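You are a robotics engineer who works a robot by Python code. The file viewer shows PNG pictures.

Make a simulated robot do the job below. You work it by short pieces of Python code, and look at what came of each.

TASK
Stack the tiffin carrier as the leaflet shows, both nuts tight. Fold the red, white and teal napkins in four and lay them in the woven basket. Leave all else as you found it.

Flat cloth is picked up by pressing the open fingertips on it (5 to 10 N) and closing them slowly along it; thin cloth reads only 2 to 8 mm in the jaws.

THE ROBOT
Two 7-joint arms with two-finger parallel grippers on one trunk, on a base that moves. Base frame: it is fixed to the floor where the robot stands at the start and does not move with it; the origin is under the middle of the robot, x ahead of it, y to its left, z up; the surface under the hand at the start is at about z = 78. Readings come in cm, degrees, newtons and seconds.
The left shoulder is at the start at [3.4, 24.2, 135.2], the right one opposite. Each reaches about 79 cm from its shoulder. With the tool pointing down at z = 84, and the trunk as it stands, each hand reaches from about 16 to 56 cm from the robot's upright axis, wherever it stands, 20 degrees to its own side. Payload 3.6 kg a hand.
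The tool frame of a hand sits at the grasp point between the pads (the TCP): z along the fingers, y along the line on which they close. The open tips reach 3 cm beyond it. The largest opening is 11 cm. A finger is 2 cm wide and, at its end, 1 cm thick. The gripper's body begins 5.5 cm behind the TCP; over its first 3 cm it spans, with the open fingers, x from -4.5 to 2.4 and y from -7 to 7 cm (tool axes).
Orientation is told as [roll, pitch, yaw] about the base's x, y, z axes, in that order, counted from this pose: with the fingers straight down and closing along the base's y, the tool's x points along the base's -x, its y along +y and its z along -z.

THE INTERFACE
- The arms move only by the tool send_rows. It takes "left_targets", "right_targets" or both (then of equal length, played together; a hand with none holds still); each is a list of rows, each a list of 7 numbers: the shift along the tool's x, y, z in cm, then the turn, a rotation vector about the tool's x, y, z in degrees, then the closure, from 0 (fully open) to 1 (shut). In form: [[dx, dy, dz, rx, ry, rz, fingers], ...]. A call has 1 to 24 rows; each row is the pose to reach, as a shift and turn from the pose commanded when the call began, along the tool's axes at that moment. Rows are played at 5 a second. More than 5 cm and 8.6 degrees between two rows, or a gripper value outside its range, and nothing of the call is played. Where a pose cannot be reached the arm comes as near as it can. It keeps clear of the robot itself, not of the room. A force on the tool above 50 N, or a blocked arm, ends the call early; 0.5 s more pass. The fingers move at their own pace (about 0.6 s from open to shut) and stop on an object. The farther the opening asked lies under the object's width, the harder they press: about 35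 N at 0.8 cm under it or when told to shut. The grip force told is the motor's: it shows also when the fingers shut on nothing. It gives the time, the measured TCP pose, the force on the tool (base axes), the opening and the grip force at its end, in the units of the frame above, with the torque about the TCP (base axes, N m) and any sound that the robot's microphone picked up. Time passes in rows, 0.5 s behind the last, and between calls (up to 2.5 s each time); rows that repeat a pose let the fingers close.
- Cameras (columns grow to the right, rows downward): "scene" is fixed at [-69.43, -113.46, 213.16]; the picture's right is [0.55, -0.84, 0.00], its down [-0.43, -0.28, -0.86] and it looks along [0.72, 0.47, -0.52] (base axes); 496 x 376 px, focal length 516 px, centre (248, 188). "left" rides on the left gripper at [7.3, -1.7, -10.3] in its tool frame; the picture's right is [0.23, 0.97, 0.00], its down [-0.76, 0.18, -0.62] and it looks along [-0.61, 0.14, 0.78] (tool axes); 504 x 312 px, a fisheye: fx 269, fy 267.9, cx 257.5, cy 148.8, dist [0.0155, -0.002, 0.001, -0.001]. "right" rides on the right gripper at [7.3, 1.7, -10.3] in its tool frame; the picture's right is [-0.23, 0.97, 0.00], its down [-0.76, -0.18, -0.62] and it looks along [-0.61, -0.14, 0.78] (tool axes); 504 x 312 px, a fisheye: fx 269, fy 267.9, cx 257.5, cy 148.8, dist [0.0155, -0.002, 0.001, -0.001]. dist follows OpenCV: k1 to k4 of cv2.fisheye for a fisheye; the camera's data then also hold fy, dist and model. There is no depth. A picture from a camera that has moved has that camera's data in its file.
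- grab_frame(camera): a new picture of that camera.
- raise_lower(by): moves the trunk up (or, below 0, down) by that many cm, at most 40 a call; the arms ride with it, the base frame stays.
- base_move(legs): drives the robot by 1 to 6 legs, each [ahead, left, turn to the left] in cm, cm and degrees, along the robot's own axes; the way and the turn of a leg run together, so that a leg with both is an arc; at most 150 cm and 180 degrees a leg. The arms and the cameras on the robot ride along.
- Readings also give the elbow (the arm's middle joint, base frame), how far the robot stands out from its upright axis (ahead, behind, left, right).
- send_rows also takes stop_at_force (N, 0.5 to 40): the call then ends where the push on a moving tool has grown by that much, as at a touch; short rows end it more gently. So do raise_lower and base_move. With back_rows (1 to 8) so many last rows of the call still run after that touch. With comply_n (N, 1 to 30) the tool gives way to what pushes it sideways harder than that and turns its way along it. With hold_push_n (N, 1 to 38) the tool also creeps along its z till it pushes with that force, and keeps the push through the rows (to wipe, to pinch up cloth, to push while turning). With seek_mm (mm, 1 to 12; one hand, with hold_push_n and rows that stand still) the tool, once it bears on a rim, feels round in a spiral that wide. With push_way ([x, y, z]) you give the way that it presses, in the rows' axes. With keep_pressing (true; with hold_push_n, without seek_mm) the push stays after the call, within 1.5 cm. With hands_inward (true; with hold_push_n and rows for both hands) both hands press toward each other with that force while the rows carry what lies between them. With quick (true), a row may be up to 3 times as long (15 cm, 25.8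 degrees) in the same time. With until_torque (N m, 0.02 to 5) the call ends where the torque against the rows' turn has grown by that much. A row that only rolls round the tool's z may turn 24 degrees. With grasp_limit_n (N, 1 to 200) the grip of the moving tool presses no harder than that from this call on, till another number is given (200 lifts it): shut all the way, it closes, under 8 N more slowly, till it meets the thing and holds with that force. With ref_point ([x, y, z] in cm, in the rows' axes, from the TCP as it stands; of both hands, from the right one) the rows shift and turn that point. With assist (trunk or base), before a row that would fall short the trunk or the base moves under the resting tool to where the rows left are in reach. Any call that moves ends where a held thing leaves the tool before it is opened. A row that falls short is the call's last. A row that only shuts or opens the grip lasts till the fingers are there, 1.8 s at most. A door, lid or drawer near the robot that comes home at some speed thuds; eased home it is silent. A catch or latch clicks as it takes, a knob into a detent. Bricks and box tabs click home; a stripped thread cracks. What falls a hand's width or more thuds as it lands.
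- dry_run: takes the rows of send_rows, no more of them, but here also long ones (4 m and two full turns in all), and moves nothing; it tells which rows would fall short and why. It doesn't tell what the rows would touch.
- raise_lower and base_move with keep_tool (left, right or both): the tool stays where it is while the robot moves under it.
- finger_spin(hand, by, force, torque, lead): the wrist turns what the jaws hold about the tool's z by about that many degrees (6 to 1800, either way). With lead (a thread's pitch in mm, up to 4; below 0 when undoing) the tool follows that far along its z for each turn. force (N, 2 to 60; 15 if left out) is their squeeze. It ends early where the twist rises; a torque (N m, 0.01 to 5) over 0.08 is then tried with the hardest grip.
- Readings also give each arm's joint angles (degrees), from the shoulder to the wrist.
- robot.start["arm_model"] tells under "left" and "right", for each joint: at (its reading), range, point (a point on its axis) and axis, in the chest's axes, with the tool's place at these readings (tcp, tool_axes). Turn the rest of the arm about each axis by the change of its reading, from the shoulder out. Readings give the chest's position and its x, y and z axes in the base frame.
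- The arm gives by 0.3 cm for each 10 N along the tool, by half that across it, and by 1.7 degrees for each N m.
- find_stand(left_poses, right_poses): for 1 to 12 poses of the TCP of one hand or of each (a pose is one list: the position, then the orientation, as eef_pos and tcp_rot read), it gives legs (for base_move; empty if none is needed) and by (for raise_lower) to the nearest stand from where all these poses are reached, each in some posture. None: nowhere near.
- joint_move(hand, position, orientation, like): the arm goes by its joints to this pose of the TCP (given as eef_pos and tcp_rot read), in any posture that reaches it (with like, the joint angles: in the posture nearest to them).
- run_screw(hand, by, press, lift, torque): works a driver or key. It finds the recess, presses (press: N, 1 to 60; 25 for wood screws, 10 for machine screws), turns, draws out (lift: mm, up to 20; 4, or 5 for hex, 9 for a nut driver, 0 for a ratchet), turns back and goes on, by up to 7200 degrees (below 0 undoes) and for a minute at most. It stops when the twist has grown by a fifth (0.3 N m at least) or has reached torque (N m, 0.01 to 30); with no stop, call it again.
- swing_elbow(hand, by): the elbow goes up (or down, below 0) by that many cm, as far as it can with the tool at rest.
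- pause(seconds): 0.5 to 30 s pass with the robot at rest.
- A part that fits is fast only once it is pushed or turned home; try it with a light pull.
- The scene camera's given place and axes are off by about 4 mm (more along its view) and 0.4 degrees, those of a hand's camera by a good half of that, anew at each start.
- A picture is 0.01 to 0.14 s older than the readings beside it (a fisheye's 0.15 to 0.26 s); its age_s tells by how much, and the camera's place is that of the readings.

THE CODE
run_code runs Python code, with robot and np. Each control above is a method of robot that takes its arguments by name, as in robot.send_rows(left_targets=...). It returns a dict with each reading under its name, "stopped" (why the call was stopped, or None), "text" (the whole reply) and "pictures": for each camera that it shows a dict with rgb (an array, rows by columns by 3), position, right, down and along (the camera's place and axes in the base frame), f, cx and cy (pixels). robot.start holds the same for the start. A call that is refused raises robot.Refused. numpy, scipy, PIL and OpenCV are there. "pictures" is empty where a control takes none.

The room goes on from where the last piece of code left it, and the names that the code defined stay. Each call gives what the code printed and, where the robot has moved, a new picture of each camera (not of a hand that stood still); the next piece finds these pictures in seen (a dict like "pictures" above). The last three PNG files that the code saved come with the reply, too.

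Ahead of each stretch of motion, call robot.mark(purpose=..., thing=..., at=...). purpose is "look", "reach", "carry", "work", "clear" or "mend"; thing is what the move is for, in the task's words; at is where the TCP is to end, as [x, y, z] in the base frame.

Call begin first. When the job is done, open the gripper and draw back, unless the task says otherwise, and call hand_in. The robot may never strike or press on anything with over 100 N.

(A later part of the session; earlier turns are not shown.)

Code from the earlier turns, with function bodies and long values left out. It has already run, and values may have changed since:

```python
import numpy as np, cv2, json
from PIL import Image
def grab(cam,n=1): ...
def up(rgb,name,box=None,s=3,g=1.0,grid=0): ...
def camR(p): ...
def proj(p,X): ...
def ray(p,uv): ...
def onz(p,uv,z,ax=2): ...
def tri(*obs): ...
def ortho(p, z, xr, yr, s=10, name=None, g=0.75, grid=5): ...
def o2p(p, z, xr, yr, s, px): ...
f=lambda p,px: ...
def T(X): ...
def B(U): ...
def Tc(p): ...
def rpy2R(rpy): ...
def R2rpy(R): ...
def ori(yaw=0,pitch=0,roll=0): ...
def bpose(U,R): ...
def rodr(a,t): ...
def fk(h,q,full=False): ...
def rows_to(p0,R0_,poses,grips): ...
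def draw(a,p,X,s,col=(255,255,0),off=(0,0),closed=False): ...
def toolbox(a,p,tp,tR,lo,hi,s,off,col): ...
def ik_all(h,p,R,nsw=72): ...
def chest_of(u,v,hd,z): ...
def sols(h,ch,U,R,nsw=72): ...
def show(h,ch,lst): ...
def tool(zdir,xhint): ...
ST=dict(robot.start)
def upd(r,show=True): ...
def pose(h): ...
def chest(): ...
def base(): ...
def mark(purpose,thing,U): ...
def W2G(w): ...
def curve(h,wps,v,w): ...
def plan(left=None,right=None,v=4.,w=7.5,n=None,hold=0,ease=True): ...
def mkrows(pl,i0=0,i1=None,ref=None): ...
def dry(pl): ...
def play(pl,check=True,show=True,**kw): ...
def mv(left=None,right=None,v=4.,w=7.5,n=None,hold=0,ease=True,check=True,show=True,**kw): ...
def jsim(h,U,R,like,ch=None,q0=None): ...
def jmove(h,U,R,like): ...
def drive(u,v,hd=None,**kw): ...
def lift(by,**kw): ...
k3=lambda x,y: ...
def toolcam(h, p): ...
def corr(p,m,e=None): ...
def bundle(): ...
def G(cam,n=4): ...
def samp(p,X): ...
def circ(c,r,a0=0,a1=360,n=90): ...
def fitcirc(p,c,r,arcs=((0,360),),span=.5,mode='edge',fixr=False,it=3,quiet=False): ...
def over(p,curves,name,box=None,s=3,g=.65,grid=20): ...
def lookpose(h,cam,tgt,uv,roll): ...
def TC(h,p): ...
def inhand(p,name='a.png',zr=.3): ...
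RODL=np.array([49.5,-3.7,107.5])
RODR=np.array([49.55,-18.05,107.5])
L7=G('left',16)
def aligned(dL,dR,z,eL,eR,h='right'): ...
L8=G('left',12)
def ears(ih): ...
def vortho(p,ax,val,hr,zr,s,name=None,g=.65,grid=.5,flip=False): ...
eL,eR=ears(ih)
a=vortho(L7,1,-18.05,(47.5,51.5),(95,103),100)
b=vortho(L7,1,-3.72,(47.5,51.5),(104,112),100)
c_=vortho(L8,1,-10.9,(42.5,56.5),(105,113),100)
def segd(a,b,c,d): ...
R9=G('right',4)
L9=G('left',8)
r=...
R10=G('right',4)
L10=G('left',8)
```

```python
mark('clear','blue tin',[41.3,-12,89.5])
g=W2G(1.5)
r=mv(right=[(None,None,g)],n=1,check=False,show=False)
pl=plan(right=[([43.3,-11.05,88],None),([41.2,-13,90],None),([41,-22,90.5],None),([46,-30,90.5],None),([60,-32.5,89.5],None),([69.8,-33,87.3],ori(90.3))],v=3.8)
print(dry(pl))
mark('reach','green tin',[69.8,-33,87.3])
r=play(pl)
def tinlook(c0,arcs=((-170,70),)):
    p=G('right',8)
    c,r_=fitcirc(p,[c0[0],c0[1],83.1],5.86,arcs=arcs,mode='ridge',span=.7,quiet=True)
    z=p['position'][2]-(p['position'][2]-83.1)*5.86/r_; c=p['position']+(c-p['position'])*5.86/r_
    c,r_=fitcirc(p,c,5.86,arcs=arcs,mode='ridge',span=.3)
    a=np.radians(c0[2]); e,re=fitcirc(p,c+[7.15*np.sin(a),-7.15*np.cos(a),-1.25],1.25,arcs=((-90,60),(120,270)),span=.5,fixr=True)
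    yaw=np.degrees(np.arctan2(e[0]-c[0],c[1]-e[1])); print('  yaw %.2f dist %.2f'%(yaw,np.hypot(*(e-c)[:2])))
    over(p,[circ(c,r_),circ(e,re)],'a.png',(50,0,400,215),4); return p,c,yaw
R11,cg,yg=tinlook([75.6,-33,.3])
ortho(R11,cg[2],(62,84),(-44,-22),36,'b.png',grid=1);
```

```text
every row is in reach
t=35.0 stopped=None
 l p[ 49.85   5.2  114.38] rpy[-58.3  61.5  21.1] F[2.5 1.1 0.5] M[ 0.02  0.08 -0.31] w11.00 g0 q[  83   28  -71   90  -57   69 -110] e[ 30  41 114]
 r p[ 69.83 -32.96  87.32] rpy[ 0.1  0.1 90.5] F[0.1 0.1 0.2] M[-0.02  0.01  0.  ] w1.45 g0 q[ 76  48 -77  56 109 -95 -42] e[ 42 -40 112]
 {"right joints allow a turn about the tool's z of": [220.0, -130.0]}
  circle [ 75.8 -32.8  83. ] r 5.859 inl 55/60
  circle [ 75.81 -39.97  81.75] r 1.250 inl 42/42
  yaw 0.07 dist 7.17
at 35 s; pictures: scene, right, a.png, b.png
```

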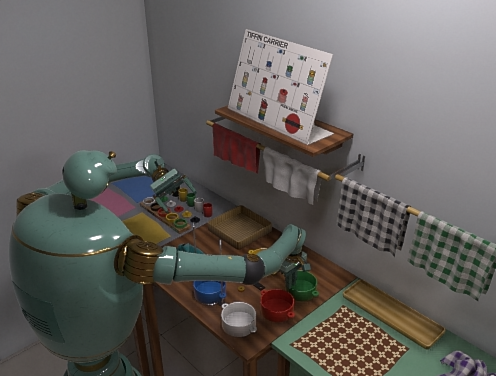

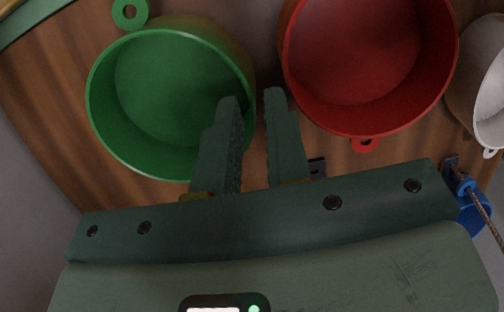

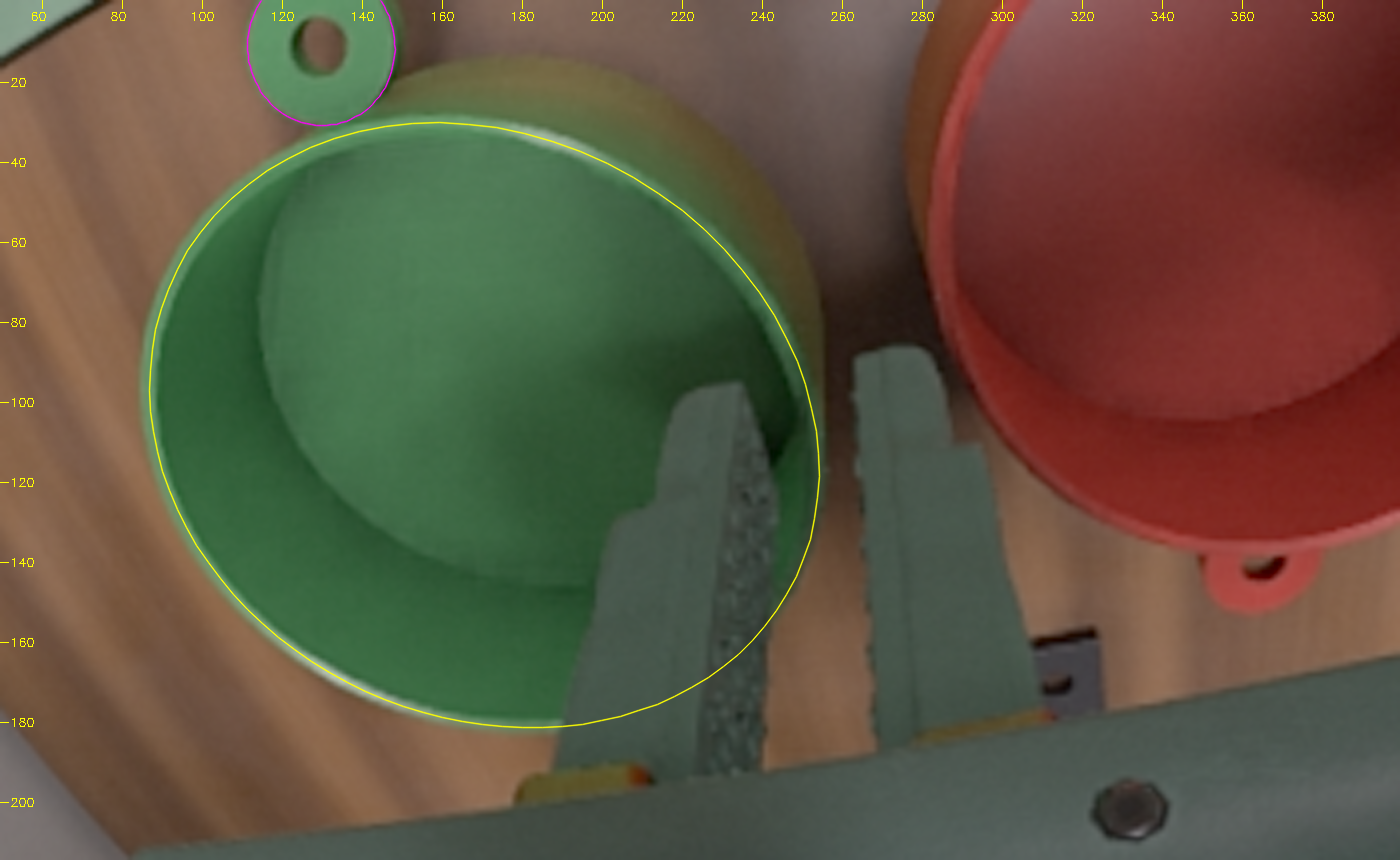

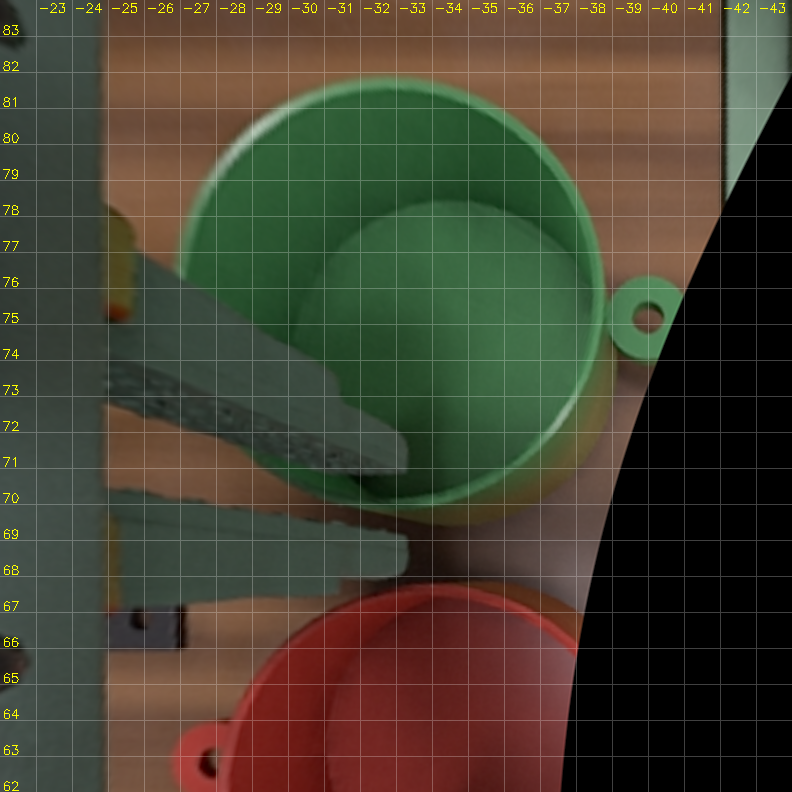

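```python
def pinch(c,yaw,name,du=.05):
    a=np.radians(yaw); U=np.array([c[0]-(5.86-du)*np.cos(a),c[1]-(5.86-du)*np.sin(a),c[2]+.4])
    mark('reach',name,U)
    r=mv(right=[(U,ori(90+yaw))],n=3,stop_at_force=6,check=False,show=False)
    if r['stopped']: upd(r); raise RuntimeError('touched')
    r=mv(right=[(None,None,1.)],n=1,hold=1,check=False); return U
EARL,EARR=eL.copy(),eR.copy()     # ear places (right arm's reckoning) that threaded
def overrods(ih,z=110.75):
    c,e,yw=ih; yaw=90+yw+np.degrees(np.arctan2(EARR[0]-EARL[0],14.3)); R=ori(yaw)
    m=(EARL+EARR)/2; p=m-R@c; p[2]=m[2]+e[2]; return p,yaw
U=pinch(cg,yg,'green tin',.1)
mark('carry','green tin',[43.5,-11.05,110.75])
r=mv(right=[(U+[-.3,0,4.5],None),([66,-31.5,95],None),([57,-22,110],ori(91)),([51,-14,114.6],None),([45,-11.2,114.8],None)],v=4)
R12=G('right',8); ih=inhand(R12,'t.png'); pn,yaw=overrods(ih); print(pn,yaw)
r=mv(right=[([pn[0]+.2,pn[1],113.8],ori(yaw)),(pn,ori(yaw))],n=4,check=False)
def eyecheck(ih):
    Rp=G('right',8); Lp=G('left',12); eL,eR=ears(ih); print(' ears',eL,eR)
    g=proj(Lp,[49.6,-3.9,eL[2]+.65]); ce,re=fitcirc(Lp,[49.6,-3.9,eL[2]+.65],1.25,span=.5,fixr=True)
    a=vortho(Lp,1,-3.72,(47.5,51.5),(104,112),100); b=vortho(Rp,0,eR[0],(-20,-16),(103,111),100)
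    c_=np.hstack([vortho(Lp,1,-10.9,(42.6,44.6),(104,112),100),vortho(Lp,1,-10.9,(54.6,56.6),(104,112),100)])
    Image.fromarray(np.hstack([a,b,c_])).save('a.png'); return Rp,Lp,eL,eR
R13,L13,eL,eR=eyecheck(ih)
```

```text
t=37.7 stopped=None
 l p[ 49.86   5.2  114.37] rpy[-58.3  61.5  21.1] F[2.4 1.1 0.5] M[ 0.02  0.08 -0.3 ] w11.00 g0 q[  83   28  -71   90  -57   69 -110] e[ 30  41 114]
 r p[ 70.05 -32.82  83.37] rpy[ 0.  -0.2 90. ] F[-0.2 -0.   0. ] M[0.01 0.05 0.  ] w0.45 g34 q[ 72  45 -76  50 106 -89 -46] e[ 43 -38 110]
 {"right joints allow a turn about the tool's z of": [220.0, -120.0]}
t=41.1 stopped=None
 l p[ 49.86   5.21 114.37] rpy[-58.4  61.5  21. ] F[2.5 0.9 0.3] M[ 0.    0.08 -0.32] w11.00 g0 q[  83   28  -71   90  -57   69 -110] e[ 30  41 114]
 r p[ 44.99 -11.16 114.69] rpy[ 0.2  0.2 90.8] F[-0.3  0.3 -1.3] M[-0.02  0.01  0.01] w0.45 g35 q[ 120   47  -88  122  154 -120   40] e[ 42 -40 129]
 {"right joints allow a turn about the tool's z of": [180.0, -230.0]}
  circle [-0.1  -5.71  0.35] r 5.861 inl 34/49
  circle [ 7.11 -5.83  1.6 ] r 1.270 inl 36/43
  circle [ 7.09 -5.84  1.6 ] r 1.254 inl 56/57
  circle [ 7.08 -5.87  1.6 ] r 0.489 inl 43/43
  ear dist 7.20 yaw -1.08
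[ 43.47 -10.92 110.83] 89.08989058620043
t=42.4 stopped=None
 l p[ 49.85   5.19 114.38] rpy[-58.3  61.5  21.1] F[2.5 0.7 0.3] M[ 0.01  0.08 -0.32] w11.00 g0 q[  83   28  -71   90  -57   69 -110] e[ 30  41 114]
 r p[ 43.51 -10.89 110.8 ] rpy[-0.2 -0.3 89.3] F[-0.1 -0.2 -1.7] M[0.02 0.06 0.  ] w0.45 g35 q[ 115   48  -88  128  146 -115   43] e[ 43 -40 127]
 {"right joints allow a turn about the tool's z of": [170.0, -240.0]}
 ears [ 49.17  -3.65 109.26] [ 49.27 -18.05 109.18]
  circle [ 49.64  -4.01 109.91] r 1.250 inl 79/90
at 42 s; pictures: scene, right, t.png, a.png
```

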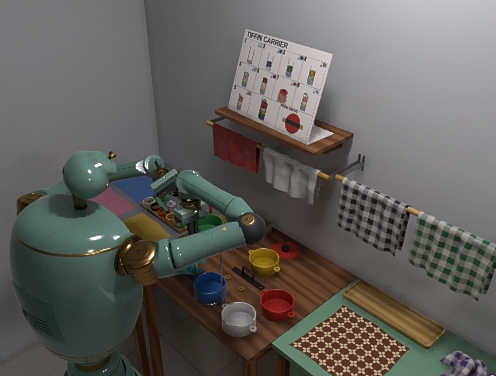

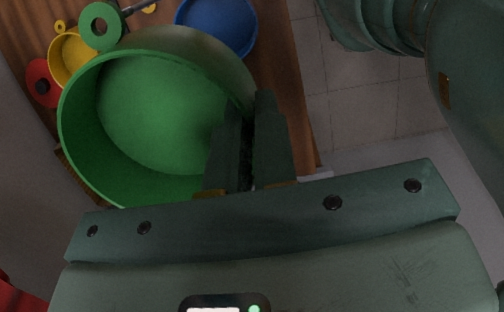

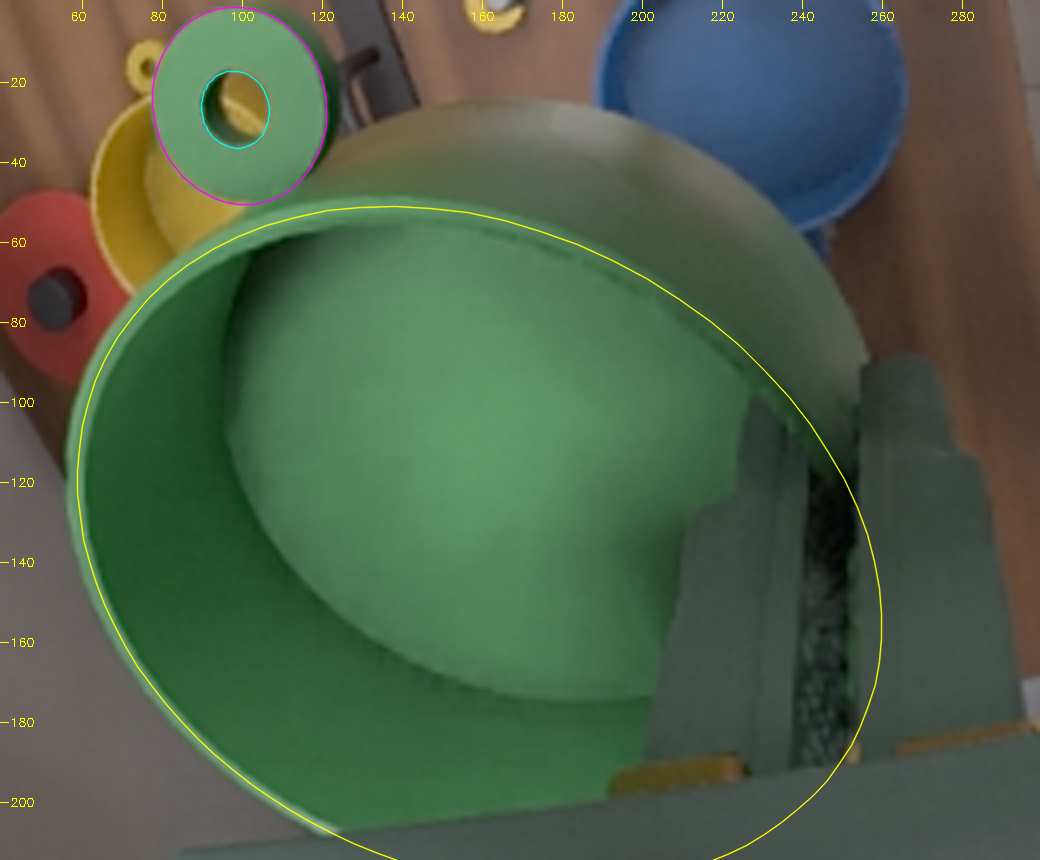

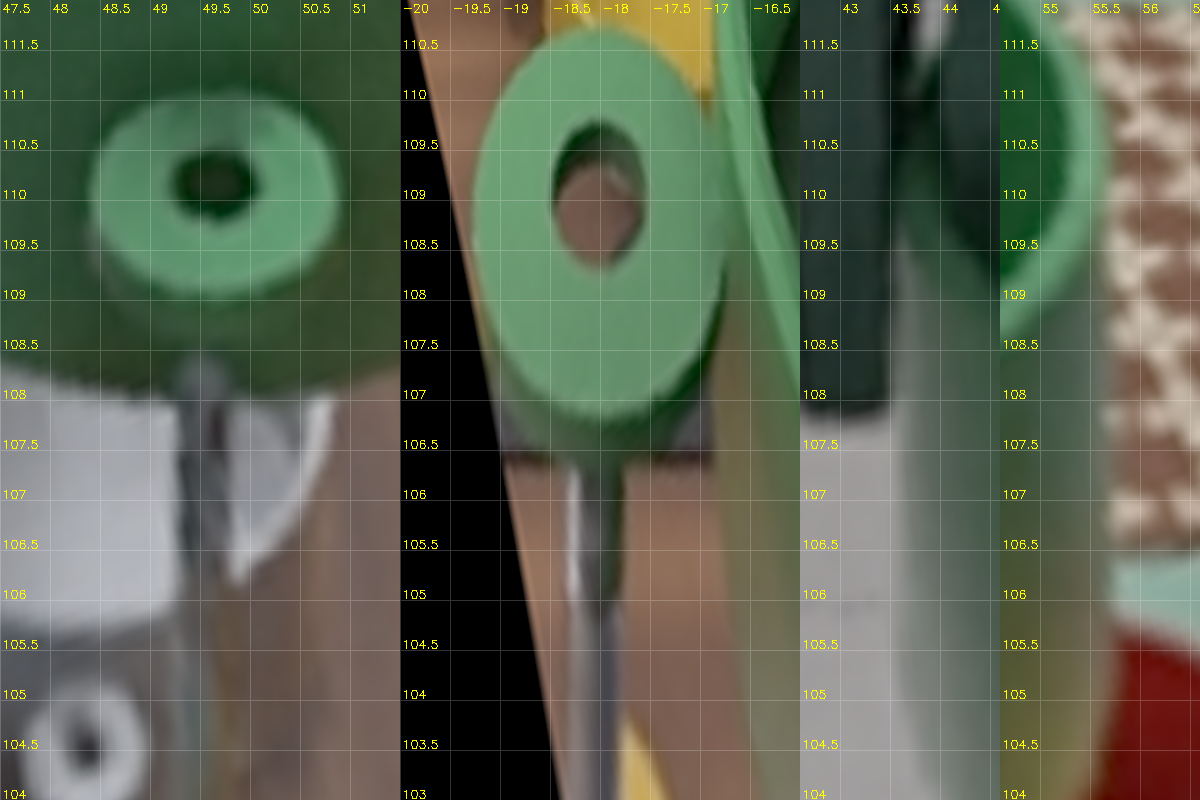

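```python
def thread(d,dyaw,zland,name):
    p,R=pose('right'); p=p+[d[0],d[1],0]; R=ori(R2rpy(R)[2]+dyaw)
    mark('carry',name,[p[0],p[1],zland])
    r=mv(right=[(p-[0,0,.5],R),([p[0],p[1],107.7],R)],n=5,ease=False,check=False,stop_at_force=3)
    if r['stopped']: return r
    r=mv(right=[([p[0],p[1],zland+1.3],R)],v=2.4,check=False)
    if r['stopped'] or np.linalg.norm(np.array(ST['right_ft_force'])-[0,0,-1.4])>3: print('FORCE'); return r
    return mv(right=[([p[0],p[1],zland-1.2],R)],n=8,ease=False,check=False,stop_at_force=4)
r=thread([-.08,-.04],0,89.4,'green tin')
R14=G('right',4); L14=G('left',8); S14=G('scene',4)
up(L14['rgb'],'a.png',(200,70,340,210),6,.7,10); up(R14['rgb'],'b.png',s=2.5); up(S14['rgb'],'c.png',(170,220,270,320),8)
```

```text
t=44.0 stopped=None
 l p[ 49.86   5.22 114.37] rpy[-58.4  61.5  21.1] F[2.6 0.9 0.3] M[ 0.    0.08 -0.33] w11.00 g0 q[  83   28  -71   90  -57   69 -110] e[ 30  41 114]
 r p[ 43.42 -10.97 107.78] rpy[-0.3 -0.1 89.4] F[ 0.1 -0.2 -1.6] M[0.02 0.1  0.01] w0.45 g35 q[ 110   49  -89  131  139 -113   43] e[ 43 -40 125]
 {"right joints allow a turn about the tool's z of": [170.0, -250.0]}
t=46.2 stopped=None
 l p[ 49.84   5.21 114.38] rpy[-58.3  61.5  21.1] F[2.4 0.8 0.4] M[ 0.02  0.08 -0.3 ] w11.00 g0 q[  83   28  -71   90  -57   69 -110] e[ 30  41 114]
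 r p[ 43.36 -10.96  90.63] rpy[ 0.1  0.3 89. ] F[-0.1  0.2 -1.2] M[0.   0.08 0.01] w0.45 g35 q[  83   48  -96  128  103 -100   37] e[ 43 -39 114]
 {"right joints allow a turn about the tool's z of": [140.0, -210.0]}
t=48.1 stopped=stopped in row 7 (right hand): the force on the tool changed by as much as was asked; the commanded pose now lies on the row's line, as far along as the tool got
 l p[ 49.84   5.22 114.37] rpy[-58.4  61.5  21. ] F[2.3 0.8 0.2] M[ 0.    0.07 -0.29] w11.00 g0 q[  83   28  -71   90  -57   69 -110] e[ 30  41 114]
 r p[ 43.39 -10.96  89.11] rpy[ 0.1  0.  89. ] F[ 0.3  0.1 -1.1] M[0.02 0.1  0.01] w0.45 g35 q[ 81  48 -96 127 100 -99  36] e[ 43 -40 113]
 {"right joints allow a turn about the tool's z of": [140.0, -210.0], 'stopped in row 7 (right hand)': "the force on the tool changed by as much as was asked; the commanded pose now lies on the row's line, as far along as the tool got"}
at 48 s; pictures: scene, right, a.png, b.png, c.png
```

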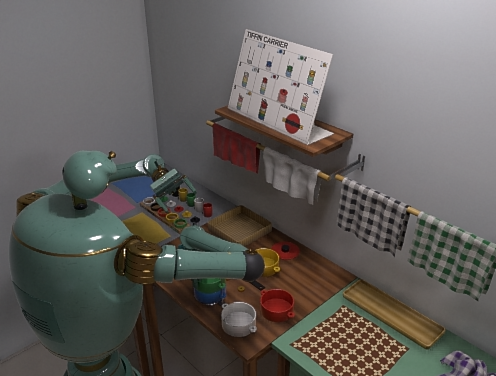

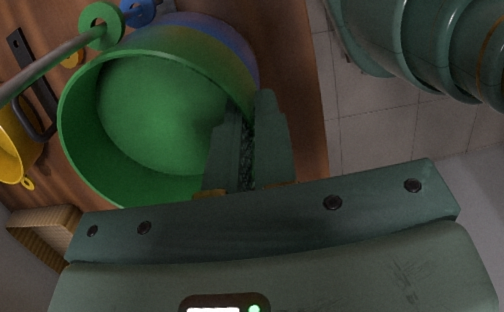

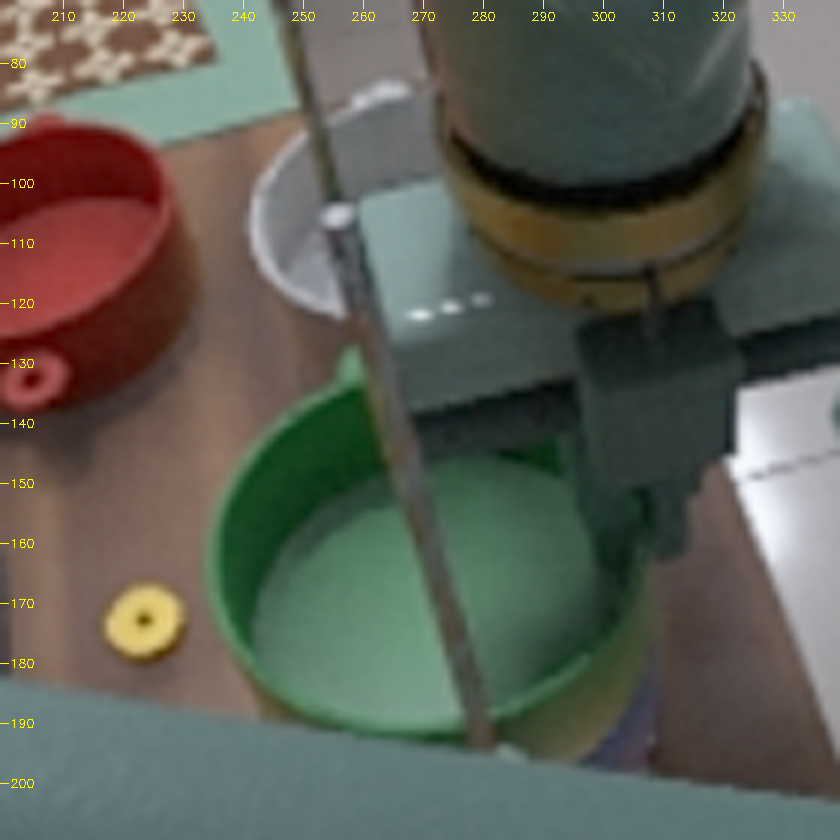

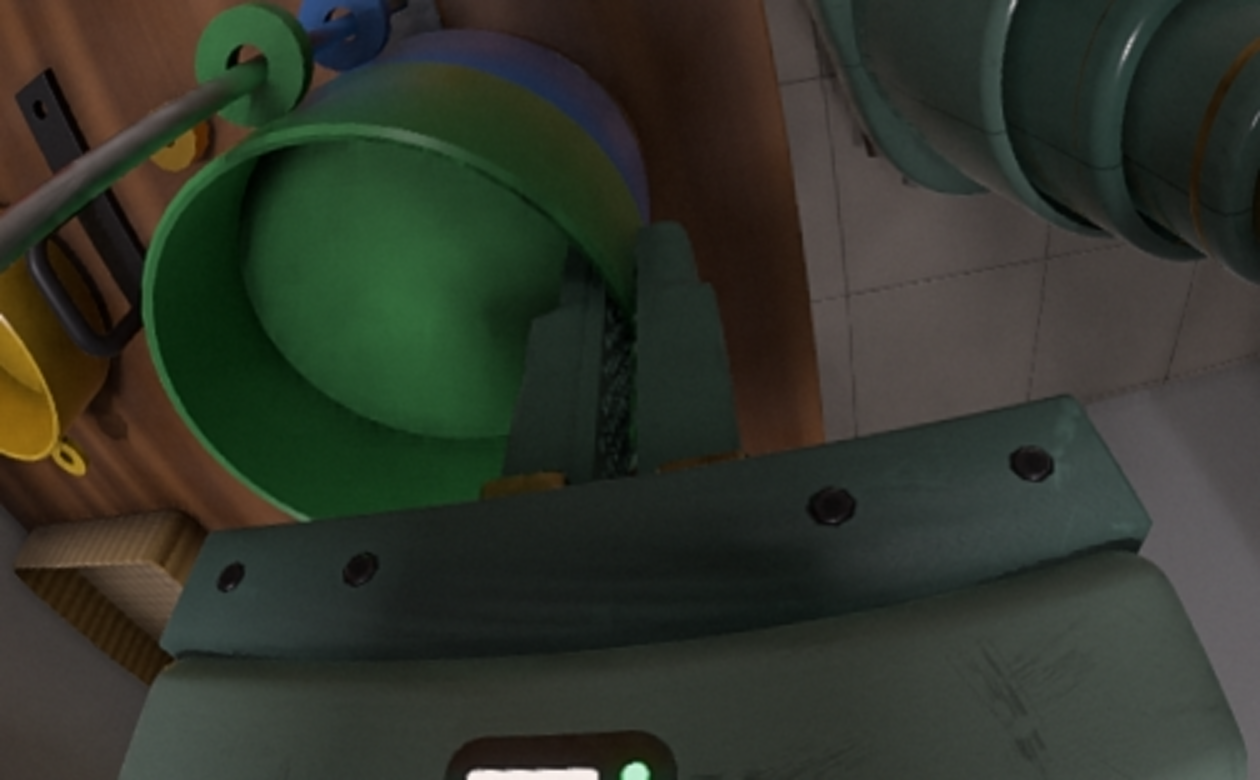

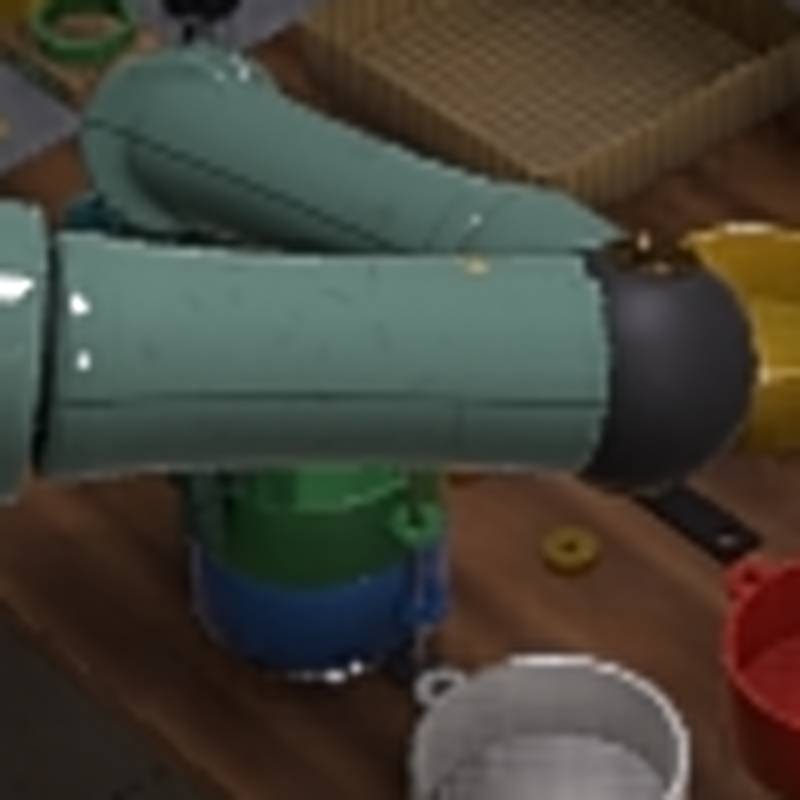

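```python
def armclear(h,U,R,ch=None,sgn=-1,step=2,obs=None):
    ch=ch or chest(); S=ch[0]+ch[1]@[1.96,24.18*(1 if h=='left' else -1),0]; W=np.asarray(U)-19*R[:,2]; out=[]
    obs=obs or [(r_,r_-[0,0,30]) for r_ in(RODL,RODR)]
    for q,m,sw,e in [x for x in sols(h,ch,U,R) if np.sign(x[0][5])==sgn][::step]:
        d=min(min(segd(e,W,*o),segd(S,e,*o)) for o in obs); out.append('%d:(%d,%d,%d) %.1f m%d'%(sw,*np.round(e),d,m))
    print('  '+' | '.join(out))
def swivel(h):
    p,R=pose(h); q=np.array(ST[h+'_joint angles']); return min(sols(h,chest(),p,R,180),key=lambda x:np.abs(x[0]-q).max())[2]
print(swivel('right'))
armclear('right',np.array([69.5,-13.6,83.4]),ori(90))
for dv in(-4,-7):
    ch=chest(); ch=(ch[0]+[0,dv,0],ch[1]); print(dv); armclear('right',np.array([69.5,-13.6,83.4]),ori(90),ch)
s=sols('right',chest(),[69.83,-32.96,87.32],ori(90.5),180); print(min(s,key=lambda x:np.abs(x[0]-[76,48,-77,56,109,-95,-42]).max())[2])
```

```text
-92.0
  -140:(48,-25,118) 8.3 m4 | -130:(48,-26,117) 8.1 m14 | -120:(48,-27,116) 7.9 m24 | -110:(47,-28,114) 7.6 m35 | -100:(47,-28,113) 7.4 m46 | -90:(46,-29,111) 7.1 m48 | -80:(46,-29,109) 6.9 m48 | -70:(45,-28,108) 6.4 m47 | -60:(44,-28,106) 5.8 m45 | -49:(44,-27,105) 5.1 m43 | -40:(43,-26,103) 4.2 m40 | -29:(43,-24,102) 3.2 m36 | -20:(42,-23,102) 2.0 m32 | -10:(42,-21,101) 0.9 m28 | 0:(41,-19,101) 0.6 m24 | 9:(41,-18,101) 1.8 m20 | 20:(41,-16,102) 2.9 m16 | 29:(41,-14,102) 4.1 m12 | 40:(41,-13,103) 5.1 m9 | 49:(41,-11,105) 6.0 m6 | 59:(41,-10,106) 6.7 m3 | 69:(41,-9,107) 6.9 m2 | 80:(42,-9,109) 6.4 m1 | 90:(42,-9,111) 6.3 m0 | 99:(43,-9,112) 6.7 m1 | 109:(43,-9,114) 7.4 m2 | 120:(44,-10,116) 8.5 m4 | 130:(45,-11,117) 8.7 m6 | 140:(45,-12,118) 8.8 m4
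-4
  -145:(48,-25,118) 8.1 m0 | -135:(48,-26,117) 8.0 m10 | -125:(48,-27,116) 8.0 m20 | -115:(47,-28,114) 7.9 m30 | -105:(47,-29,113) 7.8 m40 | -95:(47,-29,112) 7.6 m42 | -85:(46,-29,110) 7.4 m42 | -75:(46,-29,109) 7.1 m42 | -65:(45,-29,107) 6.7 m40 | -55:(45,-28,106) 6.1 m38 | -45:(44,-27,105) 5.4 m36 | -35:(43,-26,104) 4.5 m33 | -24:(43,-25,103) 3.6 m30 | -15:(42,-23,103) 2.6 m26 | -4:(42,-22,102) 1.6 m23 | 4:(41,-20,102) 0.6 m19 | 15:(41,-19,103) 0.8 m15 | 24:(41,-18,103) 1.7 m12 | 34:(41,-16,104) 2.7 m8 | 45:(41,-15,105) 3.5 m6 | 54:(41,-14,106) 4.3 m3 | 64:(41,-13,107) 4.8 m1 | 75:(41,-12,109) 5.3 m0 | 109:(43,-12,114) 6.3 m0 | 120:(44,-13,115) 6.5 m2 | 130:(44,-14,116) 6.8 m4 | 140:(45,-15,117) 7.1 m4
-7
  -145:(47,-26,117) 7.6 m1 | -135:(47,-27,116) 7.7 m10 | -125:(47,-27,115) 7.7 m20 | -115:(47,-28,114) 7.7 m30 | -105:(47,-29,113) 7.6 m36 | -95:(47,-29,111) 7.5 m37 | -85:(46,-29,110) 7.4 m37 | -75:(46,-29,109) 7.1 m36 | -65:(45,-29,108) 6.8 m35 | -55:(45,-28,107) 6.3 m33 | -45:(44,-27,106) 5.7 m31 | -35:(44,-27,105) 5.0 m29 | -24:(43,-26,104) 4.2 m26 | -15:(43,-24,104) 3.3 m23 | -4:(42,-23,104) 2.5 m20 | 4:(42,-22,104) 1.6 m17 | 15:(41,-21,104) 0.7 m13 | 24:(41,-20,104) 0.4 m10 | 34:(41,-18,105) 1.1 m7 | 45:(41,-17,106) 1.8 m5 | 54:(41,-17,107) 2.4 m3 | 64:(41,-16,108) 2.9 m1 | 109:(43,-15,113) 4.4 m0 | 120:(43,-16,114) 4.8 m1 | 130:(44,-16,115) 5.2 m3 | 140:(44,-17,116) 5.6 m4
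-83.99999999999999
at 48 s; pictures: none, as the robot has not moved
```

```python
def pathclear(h,pl,sw=(-100,-80),obs=None,sgn=-1):
    ch=chest(); S=ch[0]+ch[1]@[1.96,24.18*(1 if h=='left' else -1),0]; obs=obs or [(r_,r_-[0,0,30]) for r_ in(RODL,RODR)]; out=[]
    for U,R,g in pl[h]:
        s=[x for x in sols(h,ch,U,R,36) if np.sign(x[0][5])==sgn and sw[0]-1<=x[2]<=sw[1]+1]; W=U-19*R[:,2]; cam=U+R@[7.3,1.7*(1 if h=='right' else -1),-10.3]
        d=min([min(min(segd(x[3],W,*o),segd(S,x[3],*o)) for o in obs) for x in s] or [-1]); dc=min(segd(cam,cam,*o) for o in obs)
        out.append('%.1f/%.1f'%(d,dc))
    print('  arm/cam:',' '.join(out))
pl=plan(right=[([43.4,-10.96,94],None),([44,-11,102],ori(90)),([50,-11,104],None),([58,-12,102],None),([66,-13.3,93],None),([69.5,-13.6,87.3],ori(90))],v=4)
pathclear('right',pl); print(dry(pl))
```

```text
arm/cam: 7.1/8.0 8.9/7.9 11.6/8.1 13.4/8.7 13.8/7.2 13.6/6.7 13.1/7.5 12.6/9.2 11.5/11.1 10.3/13.4 9.5/15.7 8.5/17.7 8.0/18.5
every row is in reach
at 48 s; pictures: scene
```

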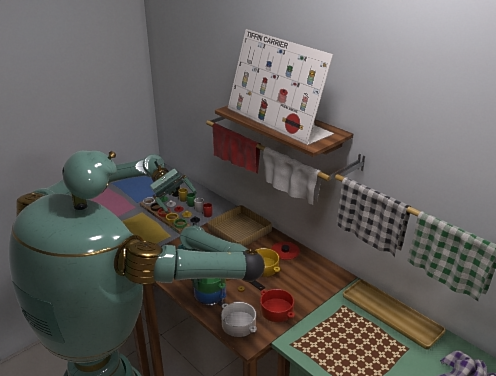

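```python
mark('clear','green tin',[43.4,-10.96,94])
g=W2G(1.6)
r=mv(right=[(None,None,g)],n=1,check=False,show=False)
mark('reach','yellow tin',[69.5,-13.6,87.3])
r=mv(right=[([43.4,-10.96,94],None),([44,-11,102],ori(90)),([50,-11,104],None),([58,-12,102],None),([66,-13.3,93],None),([69.5,-13.6,87.3],ori(90))],v=4,check=False)
print(swivel('right'))
R15,cy,yy=tinlook([75.4,-13.5,0])
L15=G('left',8); up(L15['rgb'],'b.png',(120,40,360,210),5,.7,10)
```

```text
t=52.0 stopped=None
 l p[ 49.86   5.23 114.38] rpy[-58.4  61.5  21. ] F[2.1 0.9 0.3] M[ 0.    0.07 -0.27] w11.00 g0 q[  83   28  -71   90  -57   69 -110] e[ 30  41 114]
 r p[ 69.42 -13.67  87.22] rpy[ 0.1  0.1 90. ] F[-0.3  0.1 -0.5] M[-0.02 -0.06  0.01] w1.55 g0 q[ 80  29 -82  57 107 -97 -20] e[ 46 -30 112]
 {"right joints allow a turn about the tool's z of": [200.0, -150.0]}
-83.99999999999999
  circle [ 75.18 -13.51  83.02] r 5.859 inl 57/60
  circle [ 75.15 -20.66  81.77] r 1.250 inl 43/43
  yaw -0.23 dist 7.15
at 52 s; pictures: scene, right, a.png, b.png
```

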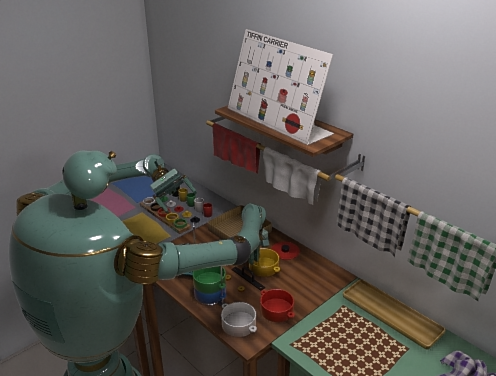

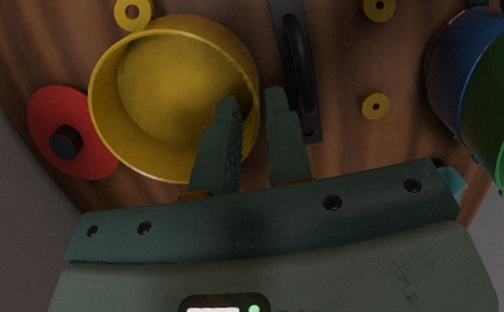

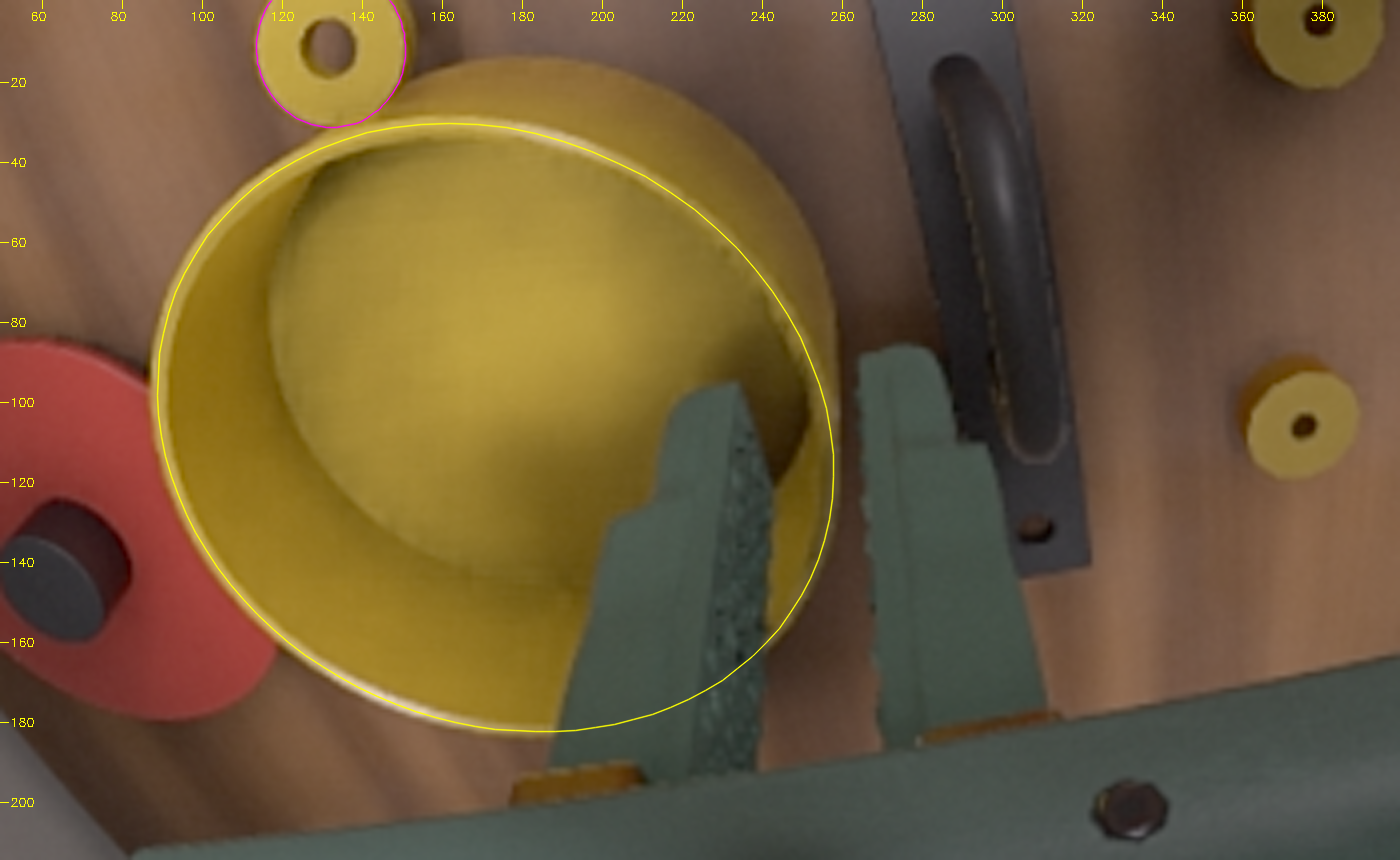

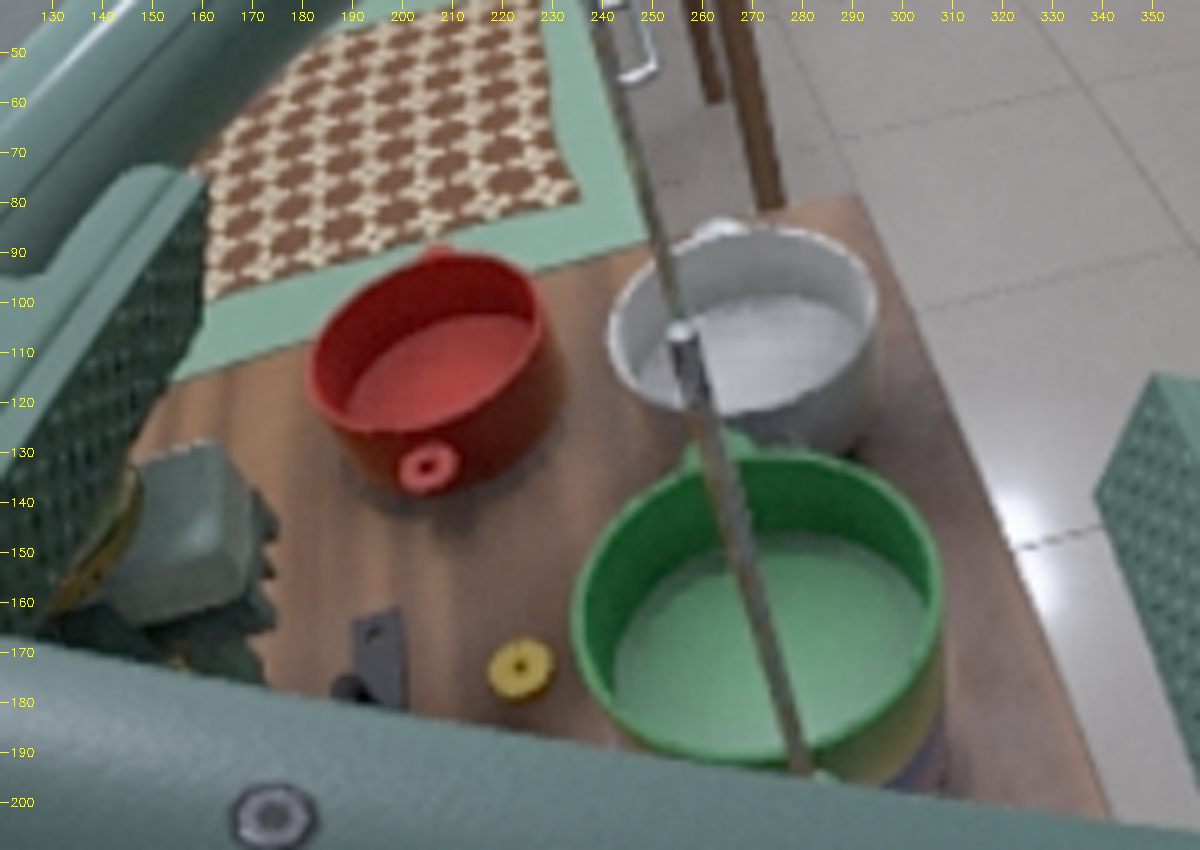

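```python
U=pinch(cy,yy,'yellow tin',.1)
mark('carry','yellow tin',[43.5,-11.0,110.75])
r=mv(right=[(U+[-.2,0,5],None),([65,-13,97],None),([57,-12,110],ori(90)),([51,-11.2,114.6],None),([45,-11,114.8],None)],v=4)
def hover():
    global ih
    Rp=G('right',8); ih=inhand(Rp,'t.png'); pn,yaw=overrods(ih); print(pn,yaw)
    mv(right=[([pn[0]+.2,pn[1],113.8],ori(yaw)),(pn,ori(yaw))],n=4,check=False)
    return eyecheck(ih)
EARL+=[-.05,-.03,0]; EARR+=[-.05,-.03,0]
R16,L16,eL,eR=hover()
```

```text
t=54.8 stopped=None
 l p[ 49.85   5.2  114.37] rpy[-58.4  61.5  21. ] F[2.2 0.9 0.4] M[ 0.02  0.07 -0.28] w11.00 g0 q[  83   28  -71   90  -57   69 -110] e[ 30  41 114]
 r p[ 69.46 -13.48  83.47] rpy[ 0.  -0.2 89.6] F[-0.2 -0.5  0.1] M[ 0.02  0.07 -0.01] w0.45 g35 q[ 76  26 -82  51 103 -92 -24] e[ 46 -29 110]
 {"right joints allow a turn about the tool's z of": [200.0, -150.0]}
t=57.6 stopped=None
 l p[ 49.86   5.21 114.36] rpy[-58.4  61.5  21. ] F[2.2 0.9 0.4] M[ 0.02  0.06 -0.28] w11.00 g0 q[  83   28  -71   90  -57   69 -109] e[ 30  41 114]
 r p[ 45.   -10.96 114.73] rpy[-0.   0.3 89.9] F[ 0.1  0.1 -1.3] M[-0.01  0.1   0.  ] w0.45 g36 q[ 122   47  -91  122  154 -118   40] e[ 42 -39 130]
 {"right joints allow a turn about the tool's z of": [180.0, -230.0]}
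  circle [-0.05 -5.75  0.4 ] r 5.861 inl 43/49
  circle [ 7.1  -5.76  1.65] r 1.270 inl 43/43
  circle [ 7.09 -5.78  1.65] r 1.252 inl 57/57
  circle [ 7.09 -5.78  1.65] r 0.478 inl 43/43
  ear dist 7.14 yaw -0.18
[ 43.37 -10.99 110.88] 89.99286526566405
t=58.9 stopped=None
 l p[ 49.86   5.21 114.38] rpy[-58.3  61.5  21.1] F[2.2 1.1 0.5] M[ 0.03  0.06 -0.26] w11.00 g0 q[  83   28  -71   90  -57   69 -109] e[ 30  41 114]
 r p[ 43.31 -10.94 110.85] rpy[-0.1 -0.1 90. ] F[ 0.2 -0.1 -1.3] M[0.01 0.1  0.  ] w0.45 g35 q[ 117   48  -91  129  146 -113   41] e[ 43 -40 128]
 {"right joints allow a turn about the tool's z of": [170.0, -240.0]}
 ears [ 49.05  -3.74 109.22] [ 49.09 -18.02 109.2 ]
  circle [ 49.45  -3.93 109.87] r 1.250 inl 80/90
at 59 s; pictures: scene, right, t.png, a.png
```

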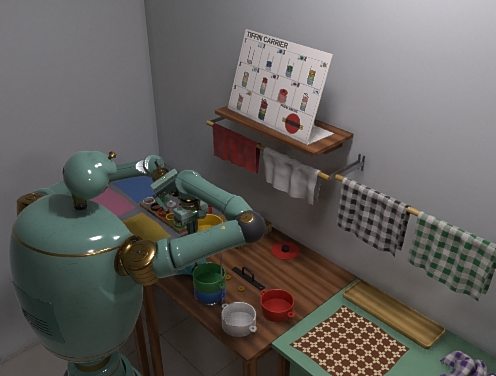

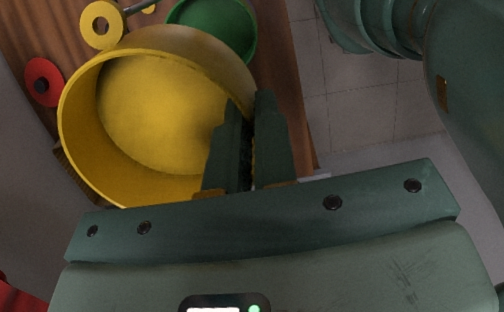

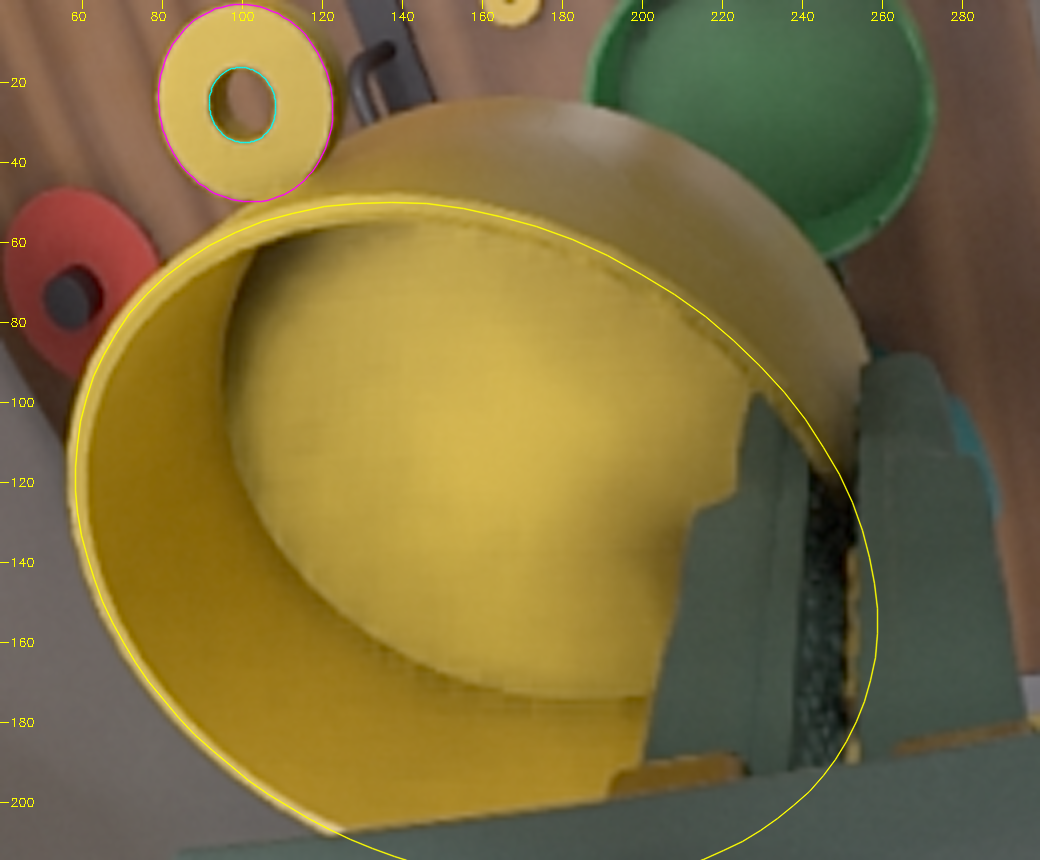

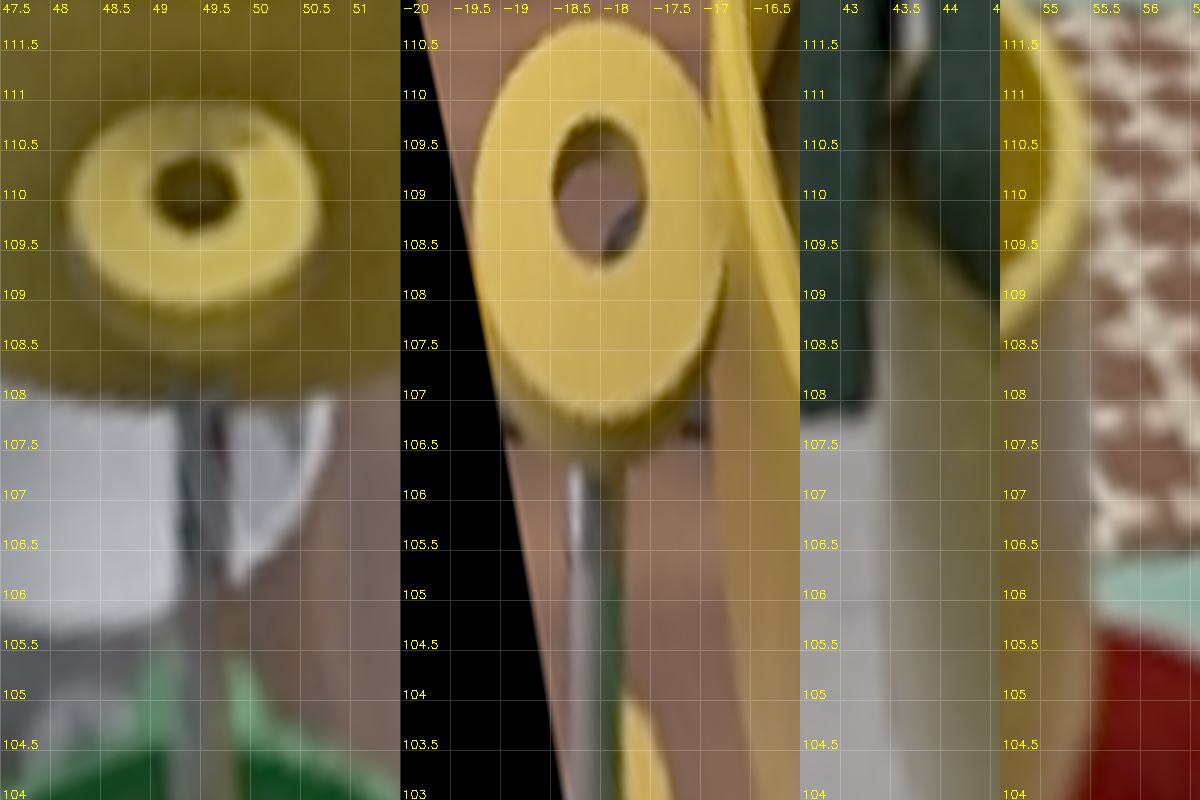

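```python
r=thread([.08,-.02],0,94.05,'yellow tin')
pl=plan(right=[([43.4,-11,98.5],None),([43.3,-12.5,103.3],None),([43.2,-21,103.5],None),([42.5,-28,97],None),([40.9,-29.6,87.3],ori(89.3))],v=4)
pathclear('right',pl,(-120,-80)); print(dry(pl))
```

```text
t=60.6 stopped=None
 l p[ 49.86   5.22 114.37] rpy[-58.4  61.5  21.1] F[2.2 1.1 0.5] M[ 0.03  0.06 -0.26] w11.00 g0 q[  83   28  -71   90  -57   69 -109] e[ 30  41 114]
 r p[ 43.41 -10.97 107.71] rpy[-0.1 -0.2 90. ] F[-0.1  0.3 -1.3] M[-0.04  0.06 -0.01] w0.45 g35 q[ 112   49  -92  130  139 -110   41] e[ 43 -40 126]
 {"right joints allow a turn about the tool's z of": [170.0, -250.0]}
t=62.4 stopped=None
 l p[ 49.86   5.22 114.37] rpy[-58.4  61.5  21.1] F[2.3 1.1 0.5] M[ 0.03  0.07 -0.28] w11.00 g0 q[  83   28  -71   90  -57   69 -109] e[ 30  41 114]
 r p[ 43.44 -11.02  95.36] rpy[ 0.1  0.1 90.1] F[-0.1 -0.1 -1.3] M[0.02 0.07 0.  ] w0.45 g35 q[  92   49  -95  131  113 -103   38] e[ 44 -40 117]
 {"right joints allow a turn about the tool's z of": [140.0, -240.0]}
t=64.2 stopped=stopped in row 7 (right hand): the force on the tool changed by as much as was asked; the commanded pose now lies on the row's line, as far along as the tool got
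 l p[ 49.83   5.21 114.38] rpy[-58.4  61.5  21. ] F[2.3 0.8 0.4] M[ 0.02  0.07 -0.29] w11.00 g0 q[  83   28  -71   90  -57   69 -109] e[ 30  41 114]
 r p[ 43.31 -10.97  93.9 ] rpy[ 0.1  0.1 90.1] F[-0.1 -0.  -1.2] M[0.02 0.06 0.01] w0.45 g35 q[  90   48  -96  130  110 -102   38] e[ 44 -40 116]
 {"right joints allow a turn about the tool's z of": [140.0, -240.0], 'stopped in row 7 (right hand)': "the force on the tool changed by as much as was asked; the commanded pose now lies on the row's line, as far along as the tool got"}
  arm/cam: 9.4/7.8 12.0/8.4 14.7/10.2 15.7/11.4 16.4/13.9 16.4/16.1 15.5/18.1 14.6/19.6 14.1/20.6 14.2/21.3 14.4/21.5
every row is in reach
at 64 s; pictures: scene, right
```

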